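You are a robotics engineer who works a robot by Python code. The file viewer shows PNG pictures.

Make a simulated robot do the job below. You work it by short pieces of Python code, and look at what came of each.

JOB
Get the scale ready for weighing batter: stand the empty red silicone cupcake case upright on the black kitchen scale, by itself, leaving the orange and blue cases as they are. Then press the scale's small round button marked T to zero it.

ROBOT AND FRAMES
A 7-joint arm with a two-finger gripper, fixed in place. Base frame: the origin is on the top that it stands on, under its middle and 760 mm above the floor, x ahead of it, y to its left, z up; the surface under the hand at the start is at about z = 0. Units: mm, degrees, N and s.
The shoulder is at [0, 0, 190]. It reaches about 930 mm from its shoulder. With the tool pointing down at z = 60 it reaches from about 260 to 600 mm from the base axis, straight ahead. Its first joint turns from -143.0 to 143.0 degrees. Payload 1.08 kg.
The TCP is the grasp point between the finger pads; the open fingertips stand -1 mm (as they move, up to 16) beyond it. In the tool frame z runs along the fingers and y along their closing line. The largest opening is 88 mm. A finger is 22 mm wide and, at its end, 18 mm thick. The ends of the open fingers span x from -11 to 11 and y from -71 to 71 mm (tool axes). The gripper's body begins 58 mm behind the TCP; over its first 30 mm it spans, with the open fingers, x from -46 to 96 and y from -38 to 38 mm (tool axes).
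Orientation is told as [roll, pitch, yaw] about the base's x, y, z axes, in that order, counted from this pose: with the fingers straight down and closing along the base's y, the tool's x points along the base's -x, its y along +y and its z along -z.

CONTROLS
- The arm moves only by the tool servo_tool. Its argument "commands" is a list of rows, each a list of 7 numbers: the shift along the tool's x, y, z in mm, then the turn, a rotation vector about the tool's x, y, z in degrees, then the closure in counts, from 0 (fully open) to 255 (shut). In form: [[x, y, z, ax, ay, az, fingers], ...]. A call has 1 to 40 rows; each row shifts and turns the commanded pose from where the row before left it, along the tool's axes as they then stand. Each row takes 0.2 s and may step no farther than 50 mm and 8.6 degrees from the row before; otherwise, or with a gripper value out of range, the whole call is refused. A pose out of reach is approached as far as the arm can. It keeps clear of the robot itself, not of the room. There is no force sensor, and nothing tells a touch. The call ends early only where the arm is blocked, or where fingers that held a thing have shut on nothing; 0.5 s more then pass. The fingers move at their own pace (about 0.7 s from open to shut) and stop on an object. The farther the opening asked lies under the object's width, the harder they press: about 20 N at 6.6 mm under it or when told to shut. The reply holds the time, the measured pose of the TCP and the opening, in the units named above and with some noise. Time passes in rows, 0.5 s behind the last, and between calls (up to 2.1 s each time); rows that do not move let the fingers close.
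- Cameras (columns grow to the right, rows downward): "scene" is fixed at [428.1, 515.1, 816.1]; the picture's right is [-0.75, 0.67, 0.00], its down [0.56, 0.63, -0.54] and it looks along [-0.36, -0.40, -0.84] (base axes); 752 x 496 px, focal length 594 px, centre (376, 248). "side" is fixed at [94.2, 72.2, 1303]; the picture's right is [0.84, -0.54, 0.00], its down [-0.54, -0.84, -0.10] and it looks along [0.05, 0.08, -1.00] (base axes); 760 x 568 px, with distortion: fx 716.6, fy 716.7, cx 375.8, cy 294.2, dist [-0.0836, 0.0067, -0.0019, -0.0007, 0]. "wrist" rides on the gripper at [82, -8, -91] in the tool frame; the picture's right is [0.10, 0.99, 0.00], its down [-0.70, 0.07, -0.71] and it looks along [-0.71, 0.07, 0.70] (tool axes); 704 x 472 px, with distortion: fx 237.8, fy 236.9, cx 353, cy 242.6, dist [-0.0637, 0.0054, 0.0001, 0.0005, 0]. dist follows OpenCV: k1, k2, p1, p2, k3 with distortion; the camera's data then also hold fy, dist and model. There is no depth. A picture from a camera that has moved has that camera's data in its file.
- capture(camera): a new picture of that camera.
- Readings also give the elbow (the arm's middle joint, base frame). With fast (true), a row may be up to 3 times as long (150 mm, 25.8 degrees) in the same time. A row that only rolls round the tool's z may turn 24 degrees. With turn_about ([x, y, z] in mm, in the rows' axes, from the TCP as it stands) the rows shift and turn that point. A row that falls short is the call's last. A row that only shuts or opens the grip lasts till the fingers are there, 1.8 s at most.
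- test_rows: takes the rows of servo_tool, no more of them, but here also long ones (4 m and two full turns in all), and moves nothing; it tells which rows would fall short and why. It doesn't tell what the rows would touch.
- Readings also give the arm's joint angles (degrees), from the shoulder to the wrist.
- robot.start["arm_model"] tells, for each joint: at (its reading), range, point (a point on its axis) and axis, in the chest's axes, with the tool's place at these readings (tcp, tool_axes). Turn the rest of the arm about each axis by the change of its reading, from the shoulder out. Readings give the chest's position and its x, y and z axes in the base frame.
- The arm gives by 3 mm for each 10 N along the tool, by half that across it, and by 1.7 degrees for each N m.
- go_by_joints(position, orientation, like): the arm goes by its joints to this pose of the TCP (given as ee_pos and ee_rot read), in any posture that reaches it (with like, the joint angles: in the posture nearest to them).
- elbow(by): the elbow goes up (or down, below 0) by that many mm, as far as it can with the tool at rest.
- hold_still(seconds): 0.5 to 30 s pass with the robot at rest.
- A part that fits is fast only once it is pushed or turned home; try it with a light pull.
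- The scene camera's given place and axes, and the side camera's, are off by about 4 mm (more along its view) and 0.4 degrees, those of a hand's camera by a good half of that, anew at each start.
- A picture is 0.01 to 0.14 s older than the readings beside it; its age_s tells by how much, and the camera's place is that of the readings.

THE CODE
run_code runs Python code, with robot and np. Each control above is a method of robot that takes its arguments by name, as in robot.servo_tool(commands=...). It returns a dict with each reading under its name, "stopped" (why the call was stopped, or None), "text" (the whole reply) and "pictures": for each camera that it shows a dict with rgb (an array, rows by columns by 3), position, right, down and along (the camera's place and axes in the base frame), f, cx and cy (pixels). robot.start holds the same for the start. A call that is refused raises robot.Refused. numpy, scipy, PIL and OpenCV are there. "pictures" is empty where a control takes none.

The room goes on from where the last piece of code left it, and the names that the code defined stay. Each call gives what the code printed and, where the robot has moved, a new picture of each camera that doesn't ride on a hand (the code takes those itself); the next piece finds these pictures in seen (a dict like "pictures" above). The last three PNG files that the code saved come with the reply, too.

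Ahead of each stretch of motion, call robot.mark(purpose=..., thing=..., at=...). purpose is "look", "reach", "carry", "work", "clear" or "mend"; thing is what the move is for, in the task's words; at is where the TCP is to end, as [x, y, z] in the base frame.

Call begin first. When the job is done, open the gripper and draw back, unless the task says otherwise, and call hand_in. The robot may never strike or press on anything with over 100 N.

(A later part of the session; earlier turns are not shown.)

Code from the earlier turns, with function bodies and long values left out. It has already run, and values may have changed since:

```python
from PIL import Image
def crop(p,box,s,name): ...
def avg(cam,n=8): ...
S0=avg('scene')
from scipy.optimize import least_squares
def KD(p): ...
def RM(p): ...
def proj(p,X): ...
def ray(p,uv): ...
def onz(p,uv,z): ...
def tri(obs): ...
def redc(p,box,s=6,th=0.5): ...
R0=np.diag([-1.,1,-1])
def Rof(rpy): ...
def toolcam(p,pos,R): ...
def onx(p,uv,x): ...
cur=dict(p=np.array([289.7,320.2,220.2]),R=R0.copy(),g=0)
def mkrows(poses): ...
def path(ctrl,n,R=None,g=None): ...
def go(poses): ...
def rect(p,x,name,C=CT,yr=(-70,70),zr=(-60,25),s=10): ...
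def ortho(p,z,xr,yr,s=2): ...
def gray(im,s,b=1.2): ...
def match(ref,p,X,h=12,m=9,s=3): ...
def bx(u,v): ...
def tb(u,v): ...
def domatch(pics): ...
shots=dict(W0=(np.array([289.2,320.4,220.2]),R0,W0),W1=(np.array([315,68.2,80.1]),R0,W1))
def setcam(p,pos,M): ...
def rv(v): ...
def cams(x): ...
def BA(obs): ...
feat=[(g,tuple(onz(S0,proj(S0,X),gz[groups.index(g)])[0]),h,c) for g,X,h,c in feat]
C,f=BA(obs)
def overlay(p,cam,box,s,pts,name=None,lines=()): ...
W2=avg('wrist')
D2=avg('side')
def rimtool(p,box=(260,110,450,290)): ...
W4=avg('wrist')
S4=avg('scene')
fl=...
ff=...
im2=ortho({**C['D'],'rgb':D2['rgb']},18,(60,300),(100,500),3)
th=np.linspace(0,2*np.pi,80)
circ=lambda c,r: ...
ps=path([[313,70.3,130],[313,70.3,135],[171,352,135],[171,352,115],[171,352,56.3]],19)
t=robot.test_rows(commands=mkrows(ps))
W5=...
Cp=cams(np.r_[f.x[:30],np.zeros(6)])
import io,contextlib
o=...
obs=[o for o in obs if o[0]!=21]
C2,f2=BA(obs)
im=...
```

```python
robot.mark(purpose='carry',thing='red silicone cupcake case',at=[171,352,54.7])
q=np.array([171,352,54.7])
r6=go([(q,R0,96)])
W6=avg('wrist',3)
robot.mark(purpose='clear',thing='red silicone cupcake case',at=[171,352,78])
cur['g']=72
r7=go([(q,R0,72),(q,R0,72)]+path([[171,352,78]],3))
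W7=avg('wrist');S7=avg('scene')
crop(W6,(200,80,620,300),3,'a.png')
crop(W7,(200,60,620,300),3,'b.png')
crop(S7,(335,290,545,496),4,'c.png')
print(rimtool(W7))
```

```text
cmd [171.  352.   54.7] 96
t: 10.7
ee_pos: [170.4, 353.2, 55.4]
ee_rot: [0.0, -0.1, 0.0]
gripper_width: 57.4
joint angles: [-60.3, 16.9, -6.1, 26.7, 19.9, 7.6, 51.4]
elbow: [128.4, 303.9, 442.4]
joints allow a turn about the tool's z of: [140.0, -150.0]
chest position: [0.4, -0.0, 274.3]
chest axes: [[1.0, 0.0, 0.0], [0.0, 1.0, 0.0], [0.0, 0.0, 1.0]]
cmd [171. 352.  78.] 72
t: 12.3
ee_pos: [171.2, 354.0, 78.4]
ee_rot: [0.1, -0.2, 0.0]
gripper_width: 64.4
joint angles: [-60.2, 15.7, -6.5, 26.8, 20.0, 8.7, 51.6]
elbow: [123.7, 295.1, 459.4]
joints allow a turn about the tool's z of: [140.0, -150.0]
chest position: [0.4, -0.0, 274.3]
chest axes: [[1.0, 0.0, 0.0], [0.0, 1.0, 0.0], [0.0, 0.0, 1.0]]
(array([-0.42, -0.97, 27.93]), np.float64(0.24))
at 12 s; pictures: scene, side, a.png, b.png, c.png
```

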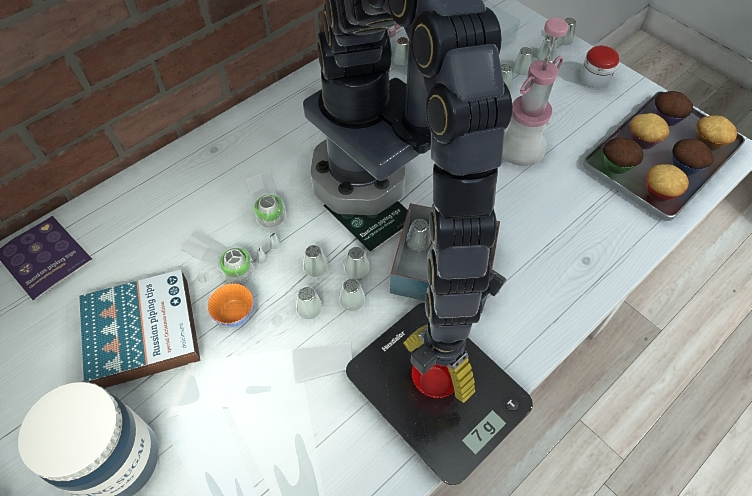

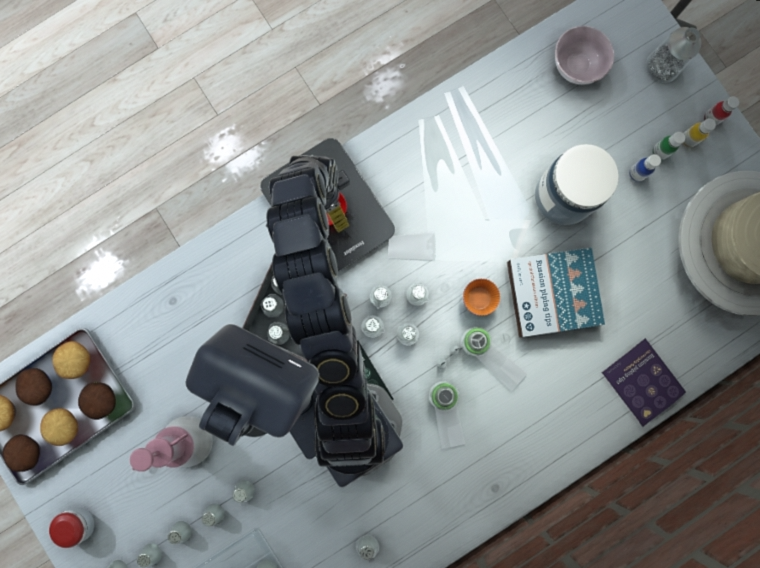

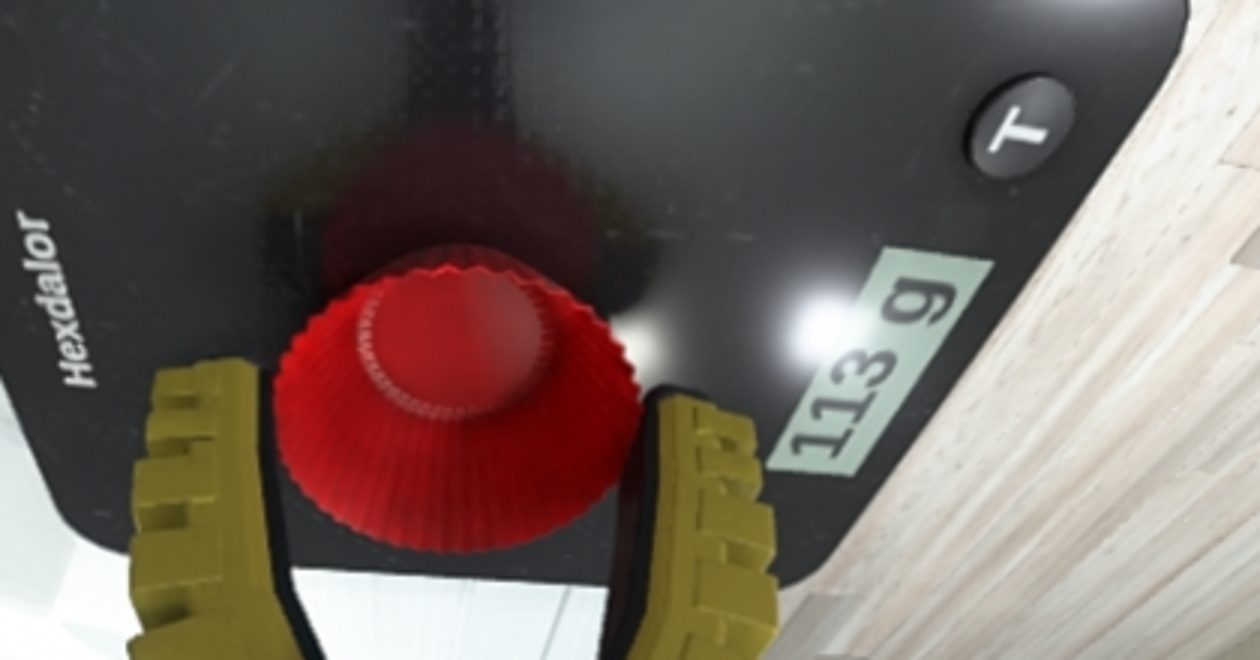

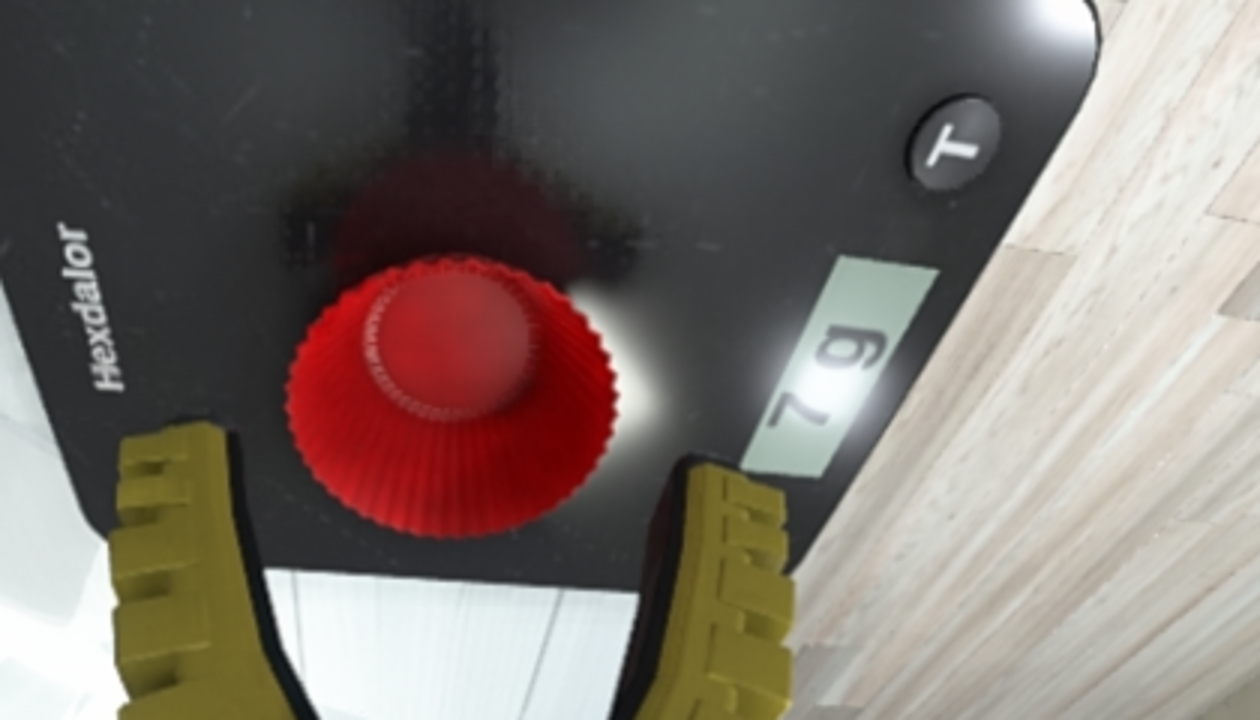

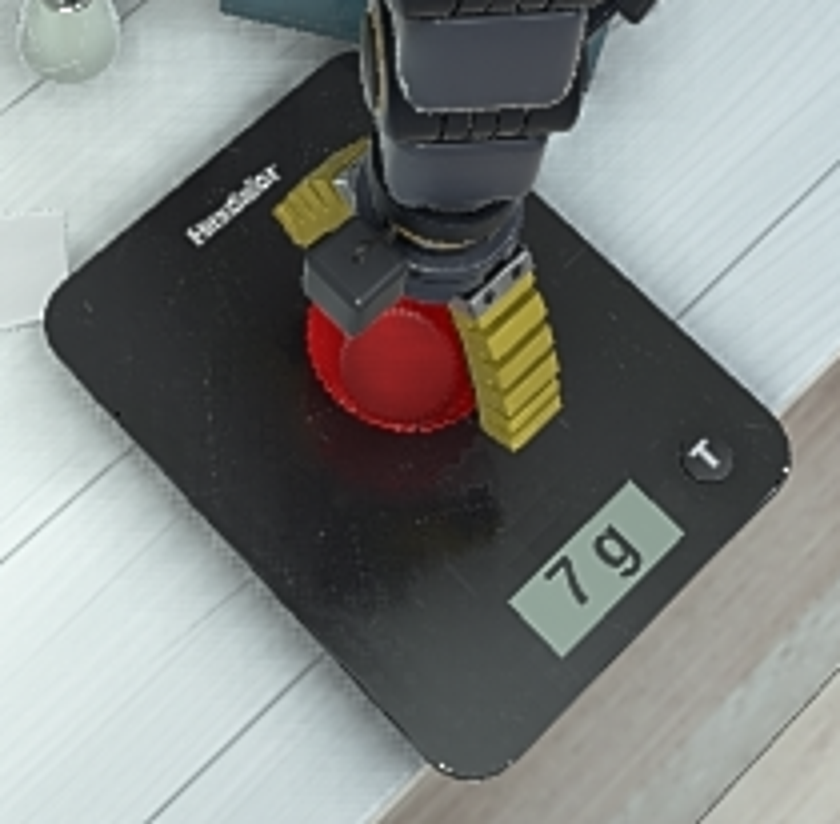

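```python
ps=path([[150,387,84],[115.7,444.2,86],[115.7,444.2,70],[115.7,444.2,45]],8,g=255)
t=robot.test_rows(commands=mkrows(ps));print(t['text'])
if 'every row' in t['text']:
    robot.mark(purpose='reach',thing="scale's button marked T",at=[115.7,444.2,45])
    r8=go(ps)
    W8=avg('wrist');S8=avg('scene');D8=avg('side')
    crop(W8,(0,0,704,472),2,'a.png')
    rect(W8,9.6,'b.png',C['T'],(-40,40),(-30,50),13)
    crop(S8,(440,330,570,460),7,'c.png')
```

```text
every row is in reach
cmd [115.7 444.2  45. ] 255
t: 14.3
ee_pos: [114.6, 446.6, 44.8]
ee_rot: [0.1, -0.2, -0.1]
gripper_width: 0.0
joint angles: [-60.1, 20.3, -15.3, 19.8, 23.0, 12.9, 69.2]
elbow: [77.1, 346.4, 408.0]
joints allow a turn about the tool's z of: [100.0, -140.0]
chest position: [0.4, -0.0, 274.3]
chest axes: [[1.0, 0.0, 0.0], [0.0, 1.0, 0.0], [0.0, 0.0, 1.0]]
at 14 s; pictures: scene, side, a.png, b.png, c.png
```

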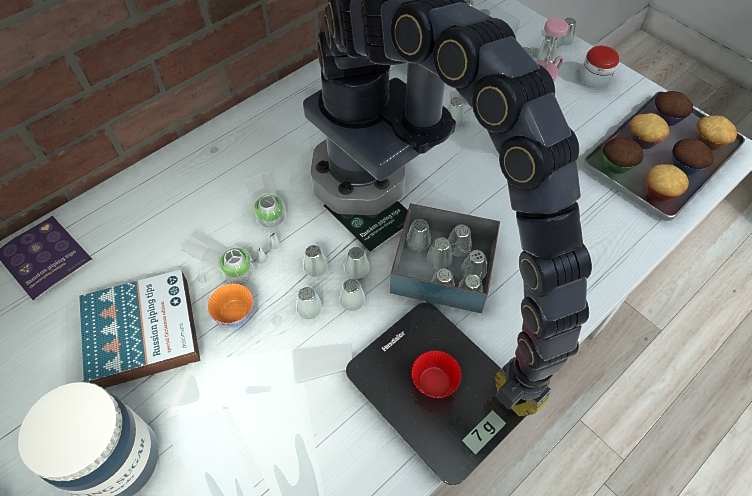

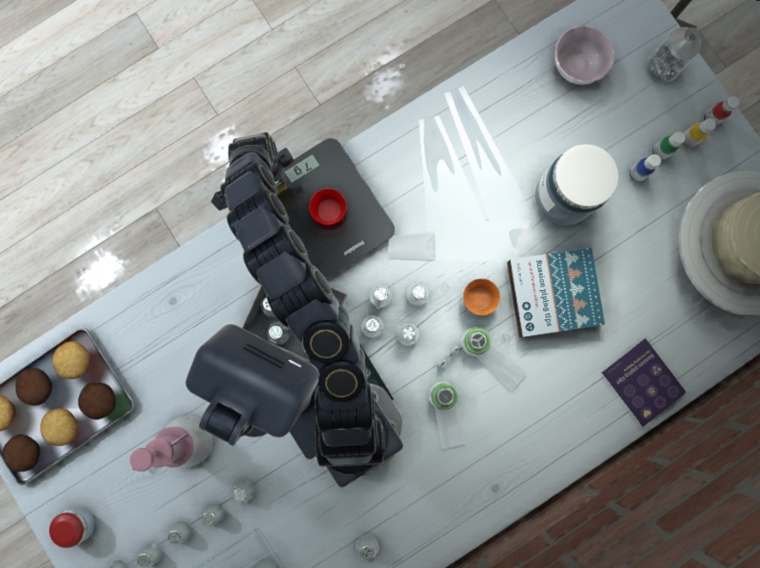

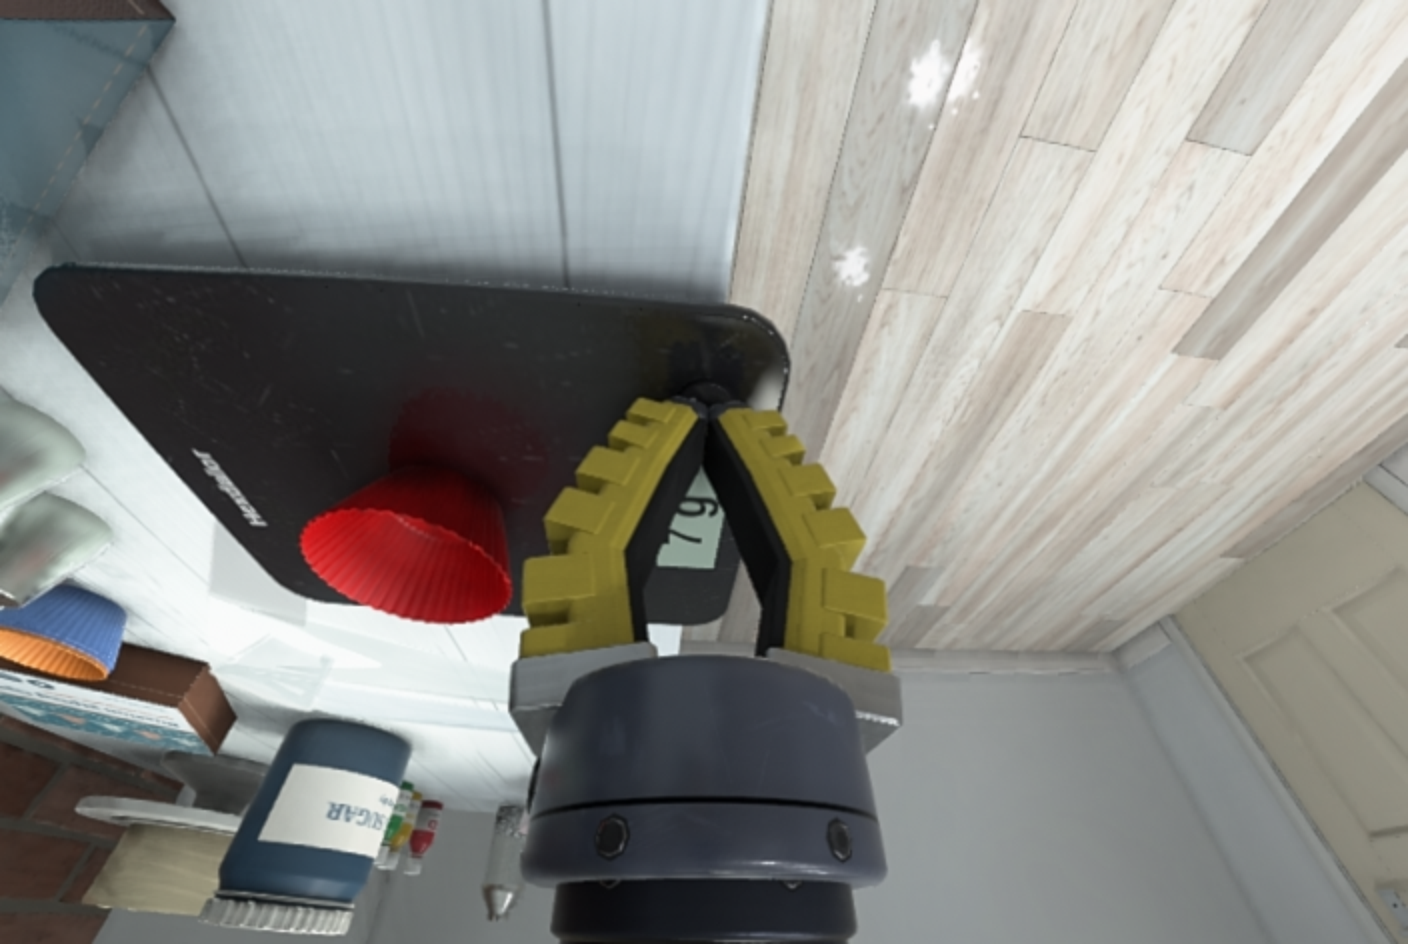

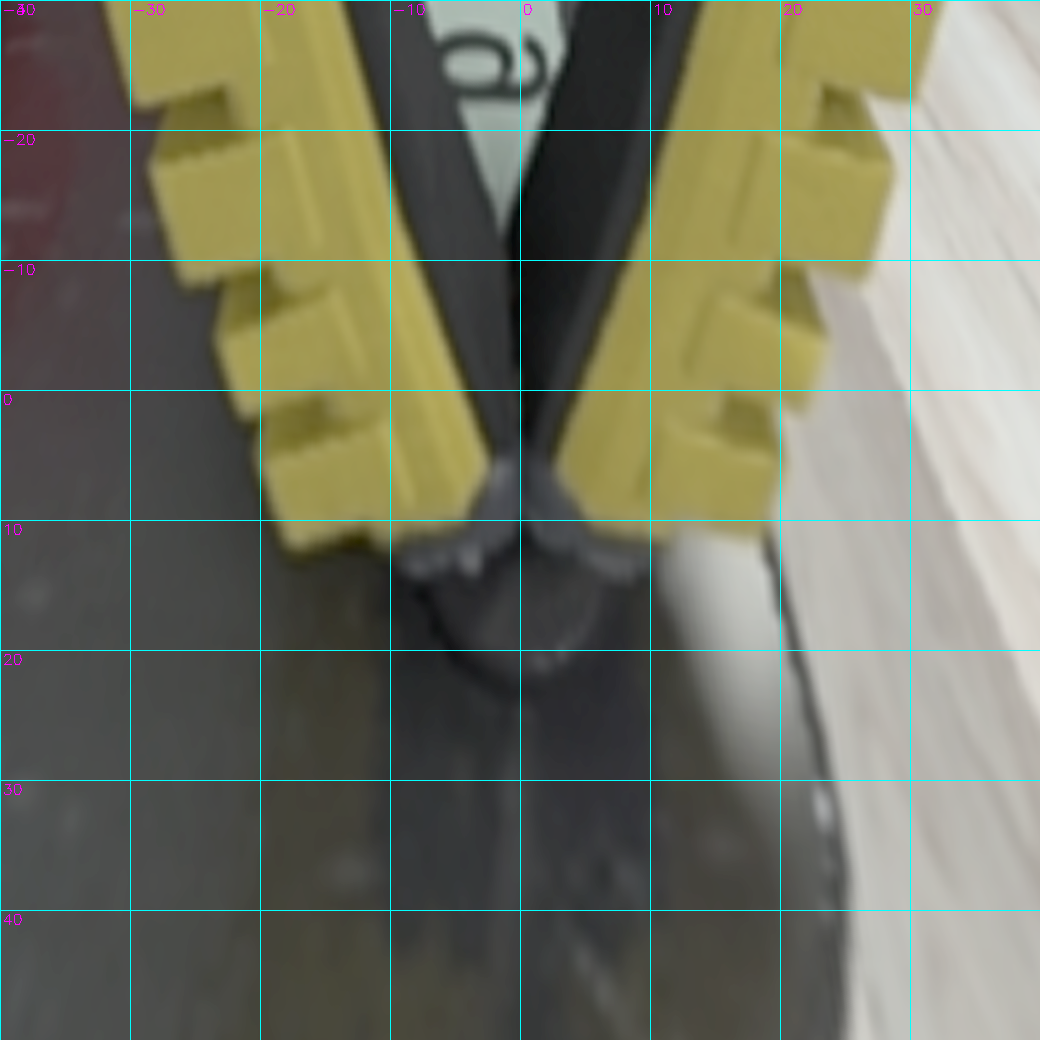

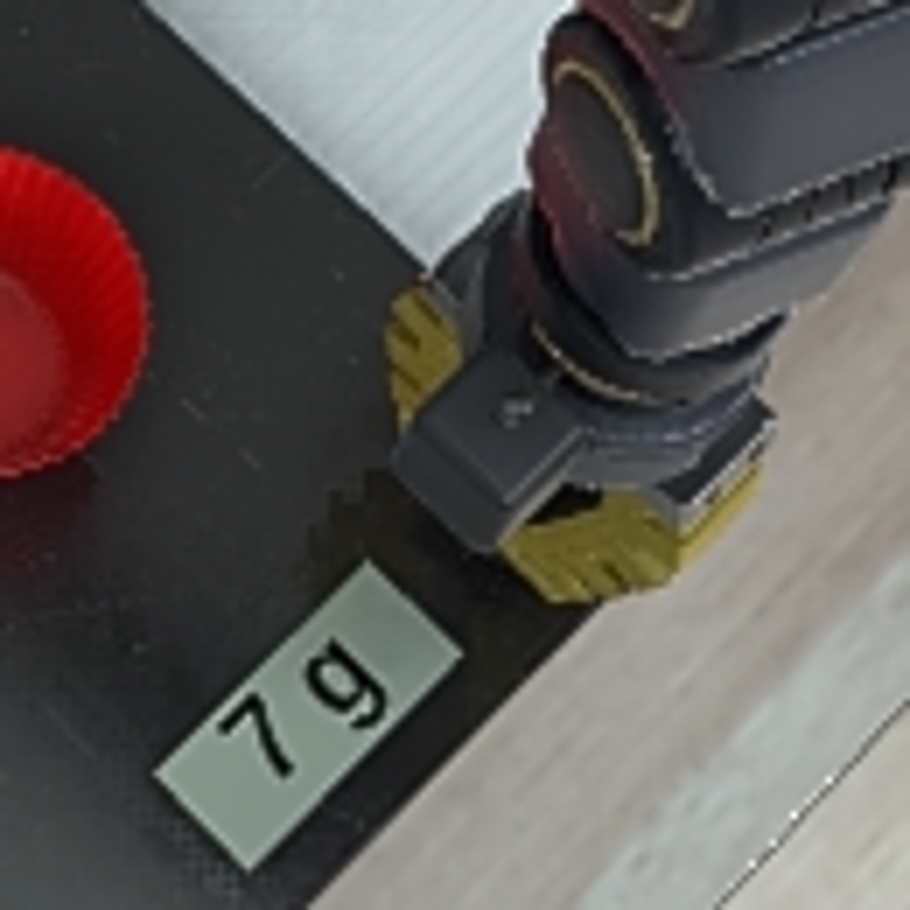

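```python
def wc(pos,p,rpy=(0,0,0)):
    R=Rof(rpy);return setcam(p,np.array(pos)+R@C2['T']['position'],RM(C2['T'])@R.T)
c8=wc([114.8,445.5,44.8],W8,(0.1,-0.1,-0.1))
g8={'rgb':(255*(W8['rgb']/255.)**.5).astype(np.uint8)}
dc=onz(C2['W5'],np.array([[989,322],[1061,332],[968,475],[909,470],[989,322]])/2-.5,17.8);print(dc)
overlay(g8,c8,(300,140,410,300),7,[],'a.png',[circ([116.7,445.5,z],8.5)[25:55] for z in (17.8,20.5)]+[dc]);
overlay(g8,c8,(320,175,390,225),16,[],'b.png');
```

```text
[[141.68247958 433.46825716  17.8       ]
 [141.7465232  457.47220136  17.8       ]
 [202.18827312 457.68718528  17.8       ]
 [202.04423995 433.37616518  17.8       ]
 [141.68247958 433.46825716  17.8       ]]
at 14 s; pictures: a.png, b.png
```

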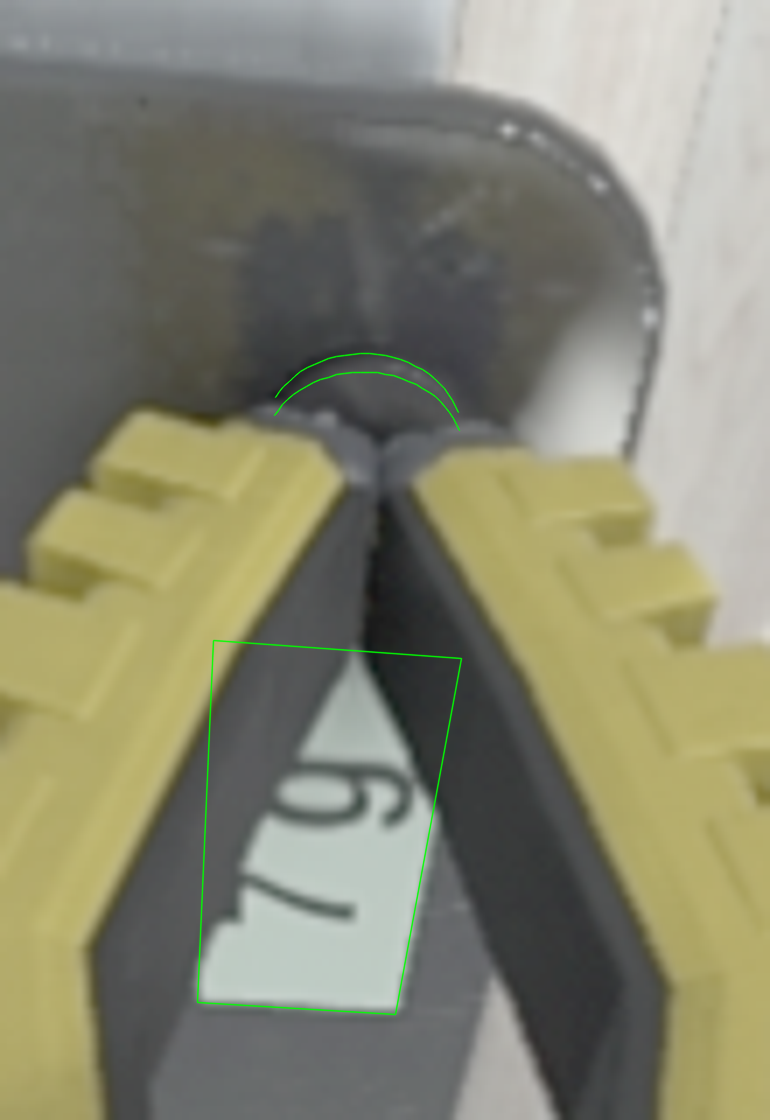

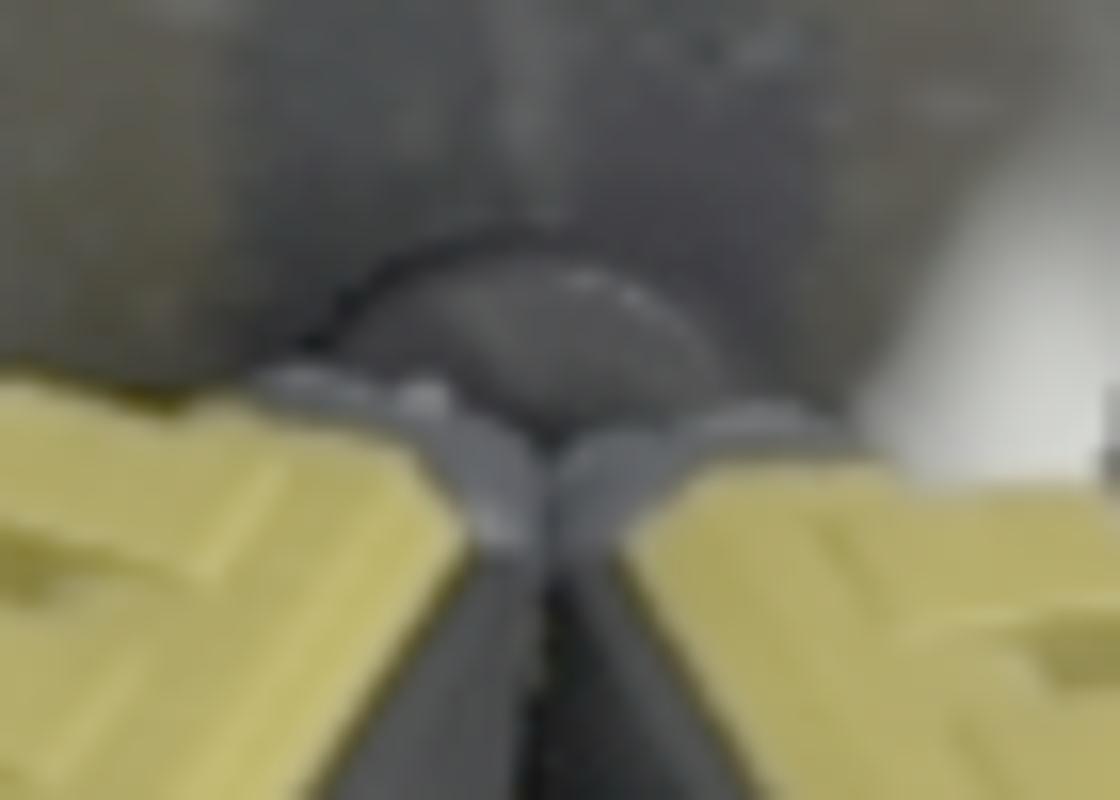

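```python
robot.mark(purpose='work',thing="scale's button marked T",at=[116,438,32.8])
r9=go([(np.array(q,float),R0,255) for q in [(115.9,440.5,42.5),(116,438,38.5),(116,438,35),(116,438,32.8)]])
W9=avg('wrist');S9=avg('scene')
g9={'rgb':(255*(W9['rgb']/255.)**.5).astype(np.uint8)}
overlay(g9,c8,(300,150,410,320),7,[],'a.png');
crop(S9,(400,330,570,490),5,'c.png')
```

```text
cmd [116.  438.   32.8] 255
t: 15.4
ee_pos: [115.0, 440.4, 34.0]
ee_rot: [0.1, -0.2, -0.1]
gripper_width: 0.0
joint angles: [-60.4, 20.6, -15.0, 20.2, 23.4, 12.0, 68.2]
elbow: [75.6, 348.8, 403.3]
joints allow a turn about the tool's z of: [100.0, -130.0]
chest position: [0.4, -0.0, 274.3]
chest axes: [[1.0, 0.0, 0.0], [0.0, 1.0, 0.0], [0.0, 0.0, 1.0]]
at 15 s; pictures: scene, side, a.png, c.png
```

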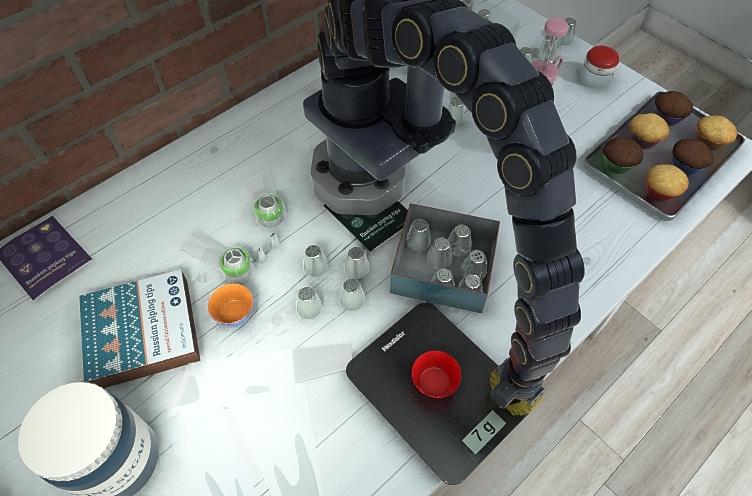

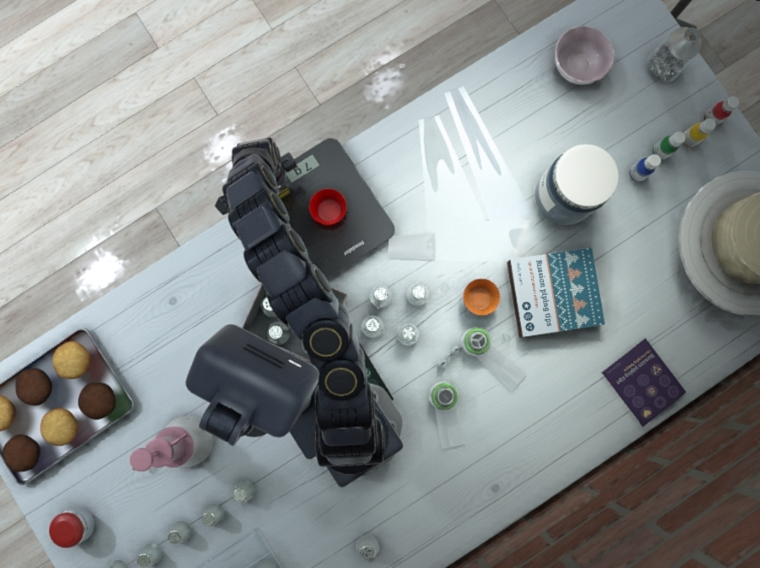

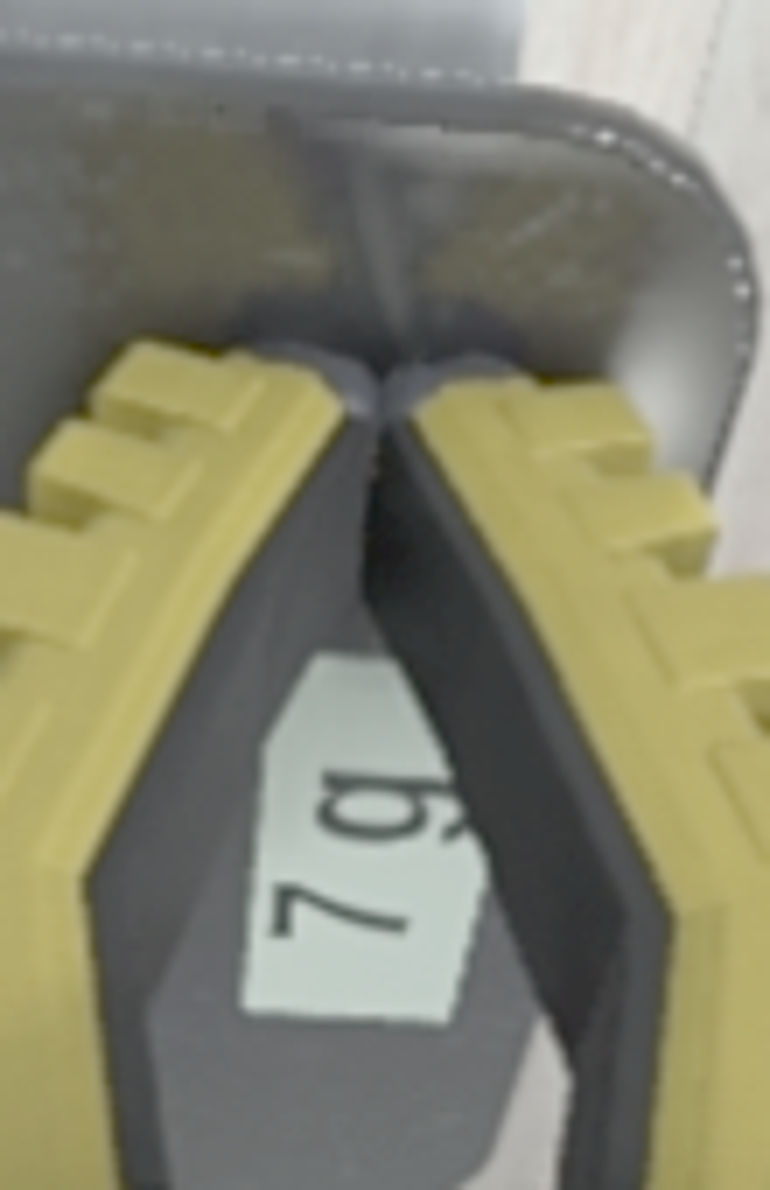

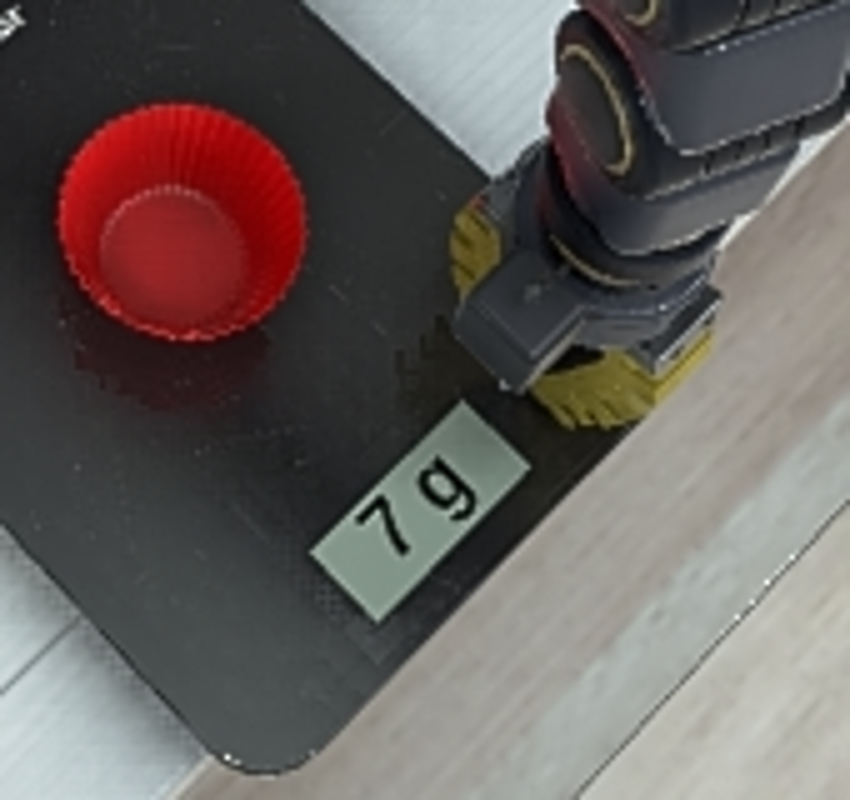

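```python
robot.mark(purpose='work',thing="scale's button marked T",at=[116,438,31.5])
r10=go([(np.array([116,438,31.5]),R0,255)])
W10=avg('wrist');S10=avg('scene')
g9={'rgb':(255*(W10['rgb']/255.)**.5).astype(np.uint8)}
overlay(g9,c8,(300,150,410,320),7,[],'a.png');
crop(S10,(400,330,570,490),5,'c.png')
```

```text
cmd [116.  438.   31.5] 255
t: 15.8
ee_pos: [115.0, 440.5, 33.7]
ee_rot: [0.2, -0.2, -0.1]
gripper_width: 0.0
joint angles: [-60.3, 20.6, -15.1, 20.2, 23.4, 12.0, 68.3]
elbow: [79.0, 346.1, 398.5]
joints allow a turn about the tool's z of: [100.0, -130.0]
chest position: [0.4, -0.0, 274.3]
chest axes: [[1.0, 0.0, 0.0], [0.0, 1.0, 0.0001], [0.0, -0.0001, 1.0]]
at 16 s; pictures: scene, side, a.png, c.png
```

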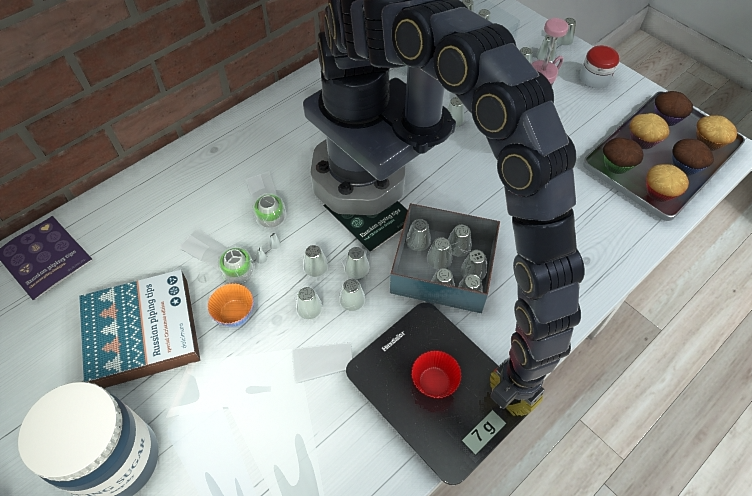

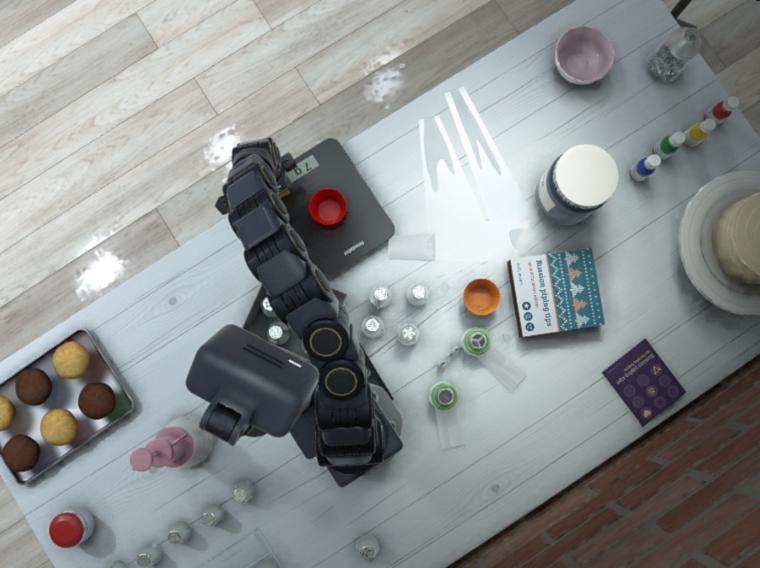

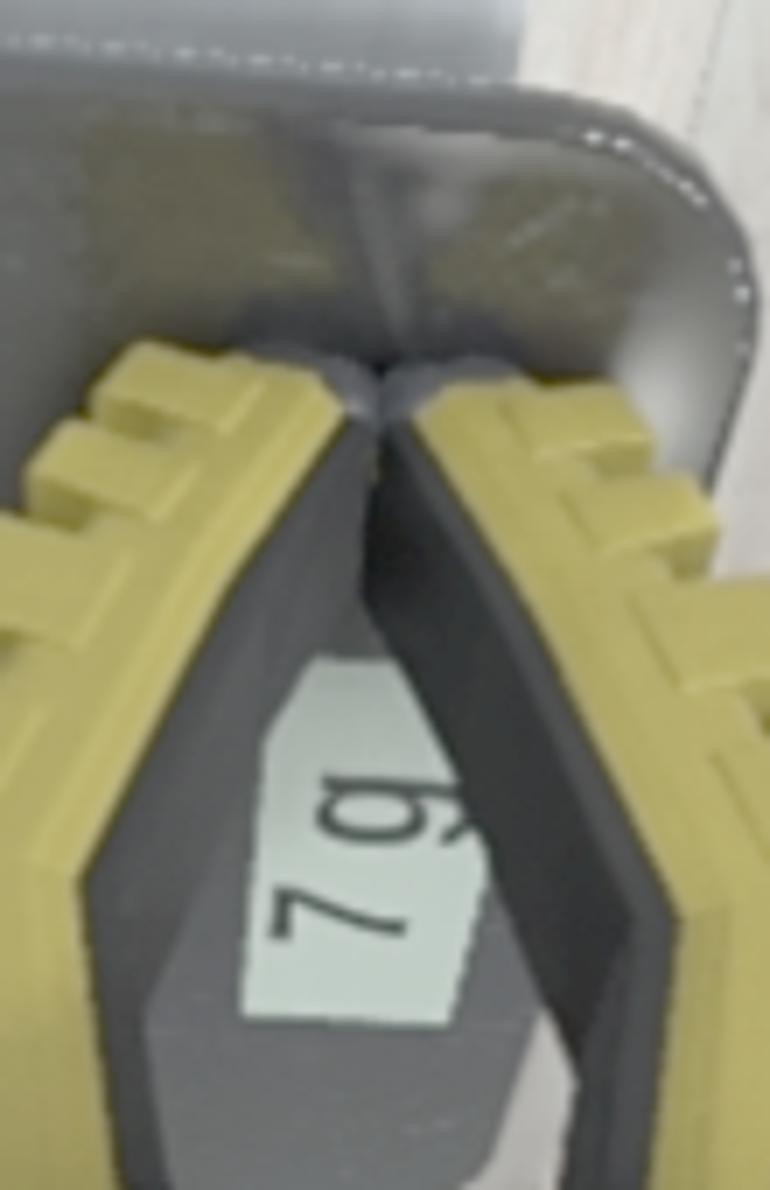

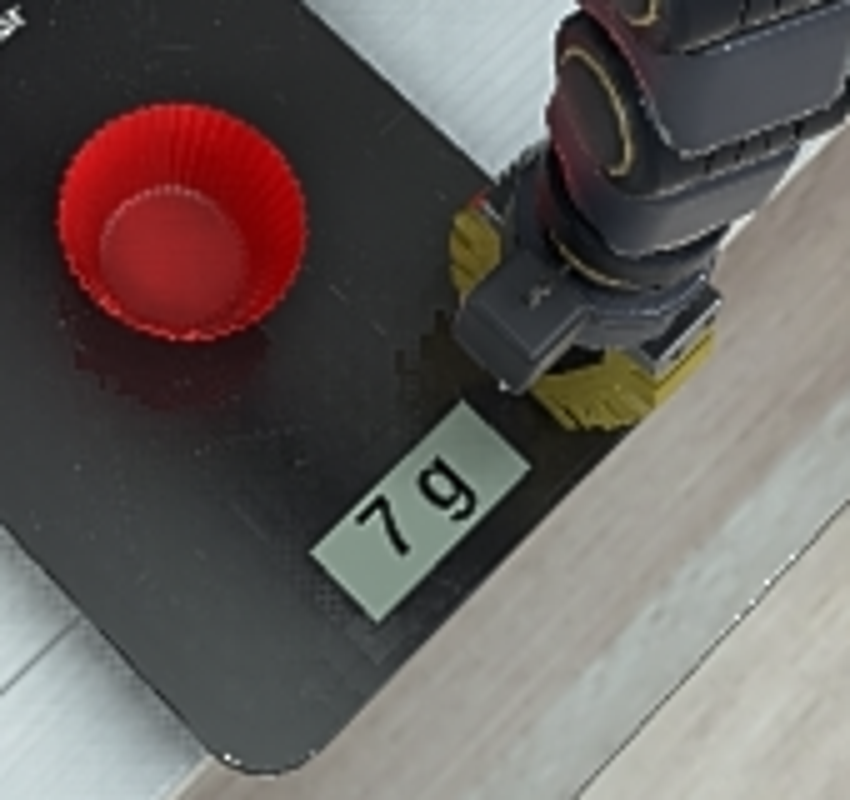

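```python
robot.mark(purpose='clear',thing="scale's button marked T",at=[116,438,65])
r11=go(path([[116,438,65]],4))
W11=avg('wrist');S11=avg('scene')
crop(W11,(130,120,470,340),4,'a.png')
crop(S11,(400,330,570,490),5,'c.png')
```

```text
cmd [116. 438.  65.] 255
t: 17.1
ee_pos: [115.1, 440.4, 65.3]
ee_rot: [0.1, -0.1, -0.1]
gripper_width: 0.0
joint angles: [-61.3, 18.9, -14.5, 20.7, 24.4, 13.2, 66.9]
elbow: [73.3, 339.0, 428.4]
joints allow a turn about the tool's z of: [100.0, -100.0]
chest position: [0.4, -0.0, 274.3]
chest axes: [[1.0, 0.0, 0.0], [0.0, 1.0, 0.0], [0.0, 0.0, 1.0]]
at 17 s; pictures: scene, side, a.png, c.png
```

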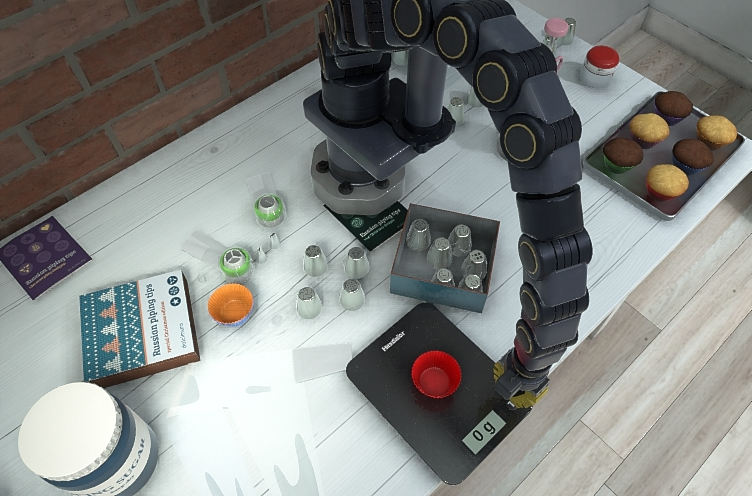

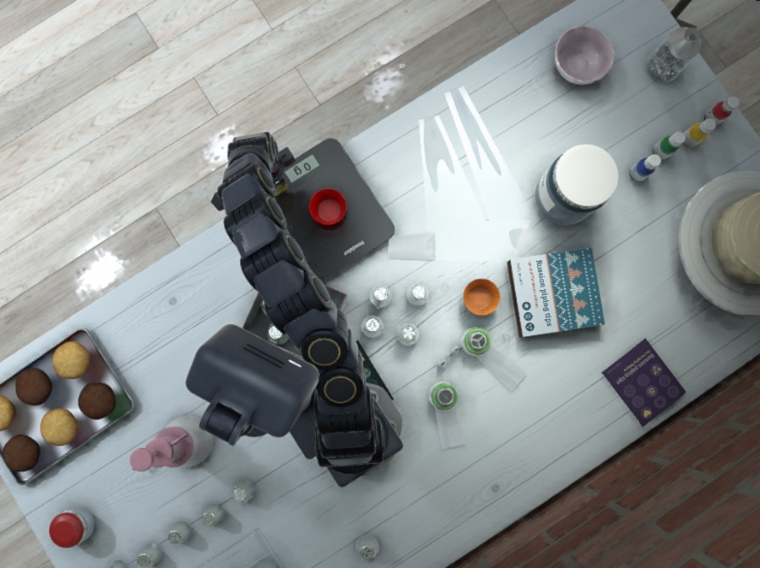

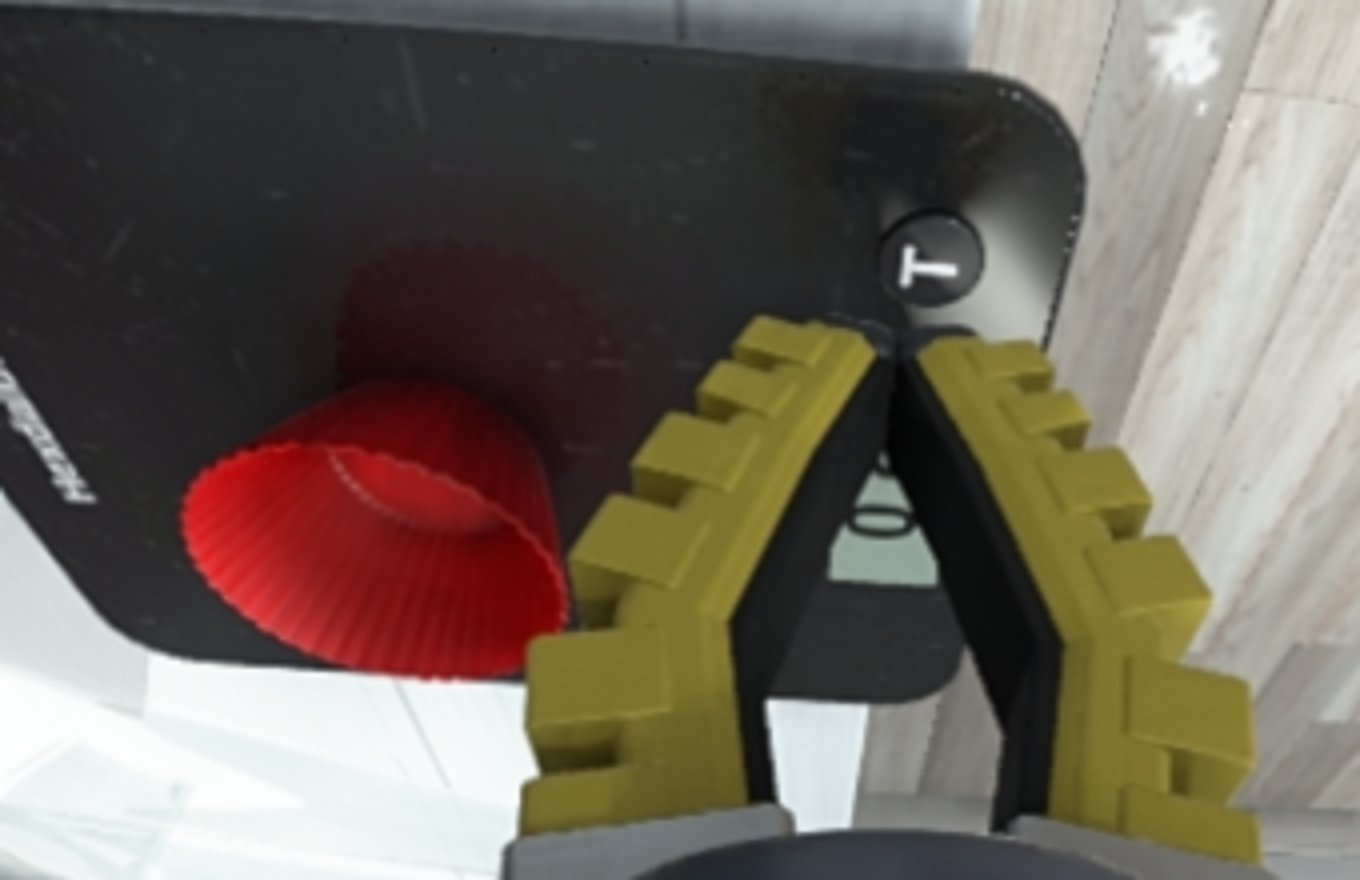

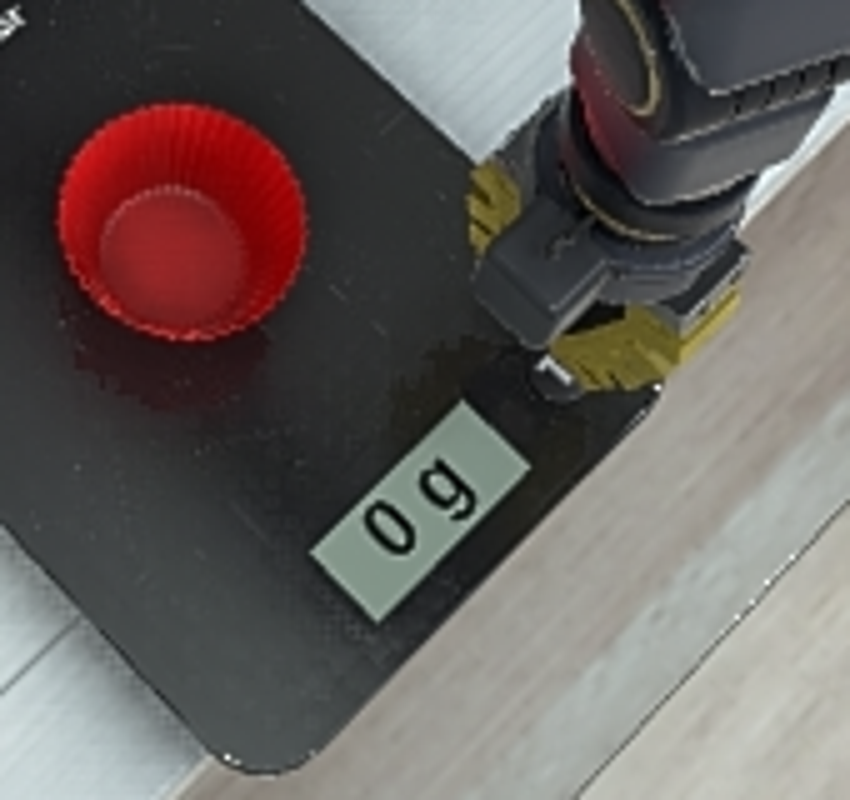

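```python
ps=path([[116,438,185]],6,g=0)
ps[0]=(ps[0][0],R0,255)
t=robot.test_rows(commands=mkrows(ps));print(t['text'])
if 'every row' in t['text']:
    robot.mark(purpose='clear',thing='black kitchen scale',at=[116,438,185])
    r12=go(ps)
    S12=avg('scene')
    Image.fromarray(np.vstack([S0['rgb'][180:496,160:560],S12['rgb'][180:496,160:560]])).resize((800,1264),Image.BICUBIC).save('a.png')
```

```text
every row is in reach
cmd [116. 438. 185.] 0
t: 18.7
ee_pos: [115.2, 439.9, 185.2]
ee_rot: [0.1, -0.1, 0.0]
gripper_width: 87.8
joint angles: [-63.6, 13.7, -11.5, 20.2, 20.6, 19.0, 67.7]
elbow: [61.0, 303.4, 519.1]
joints allow a turn about the tool's z of: [110.0, -90.0]
chest position: [0.4, -0.0, 274.3]
chest axes: [[1.0, -0.0001, 0.0], [0.0001, 1.0, 0.0], [0.0, 0.0, 1.0]]
at 19 s; pictures: scene, side, a.png
```

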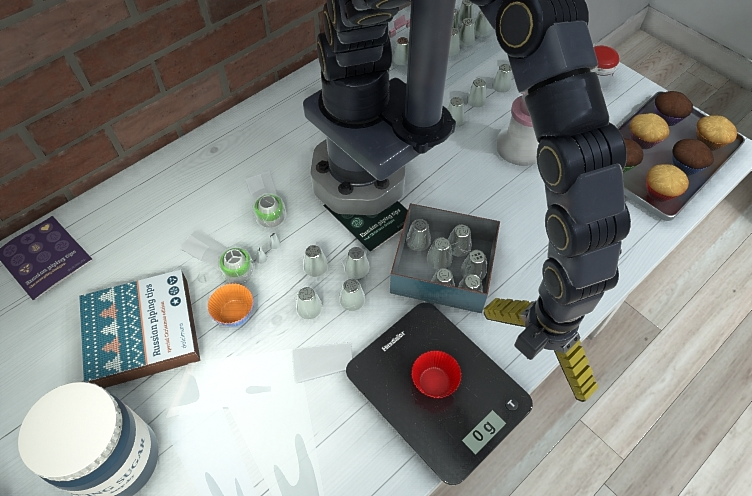

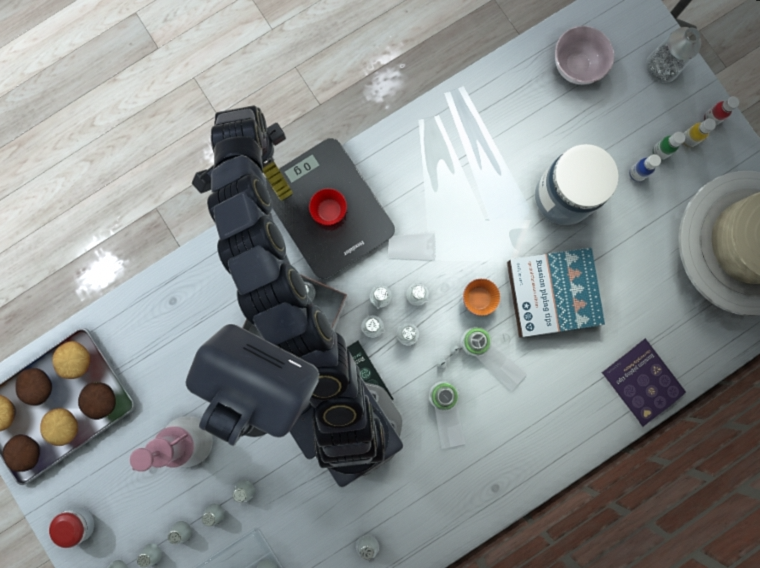

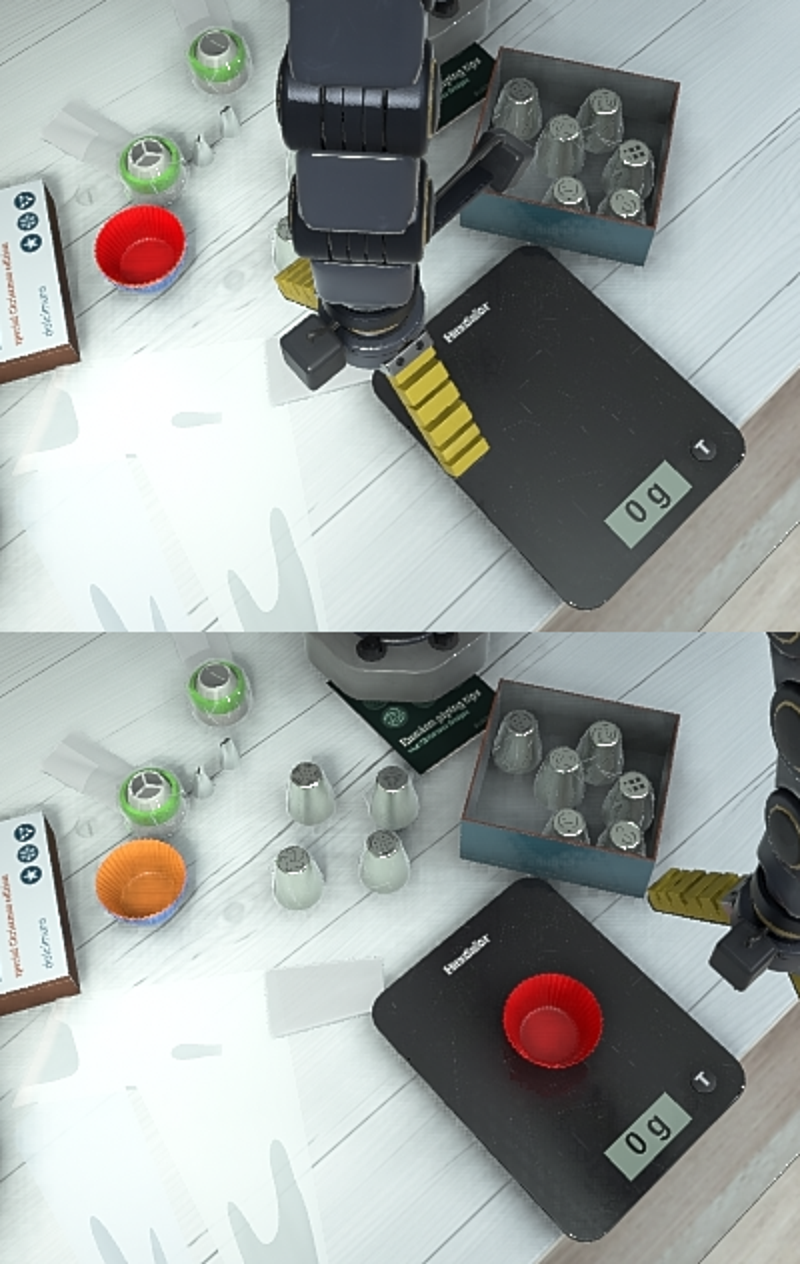

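Request:
hand_in()

```text
Handed in.
```

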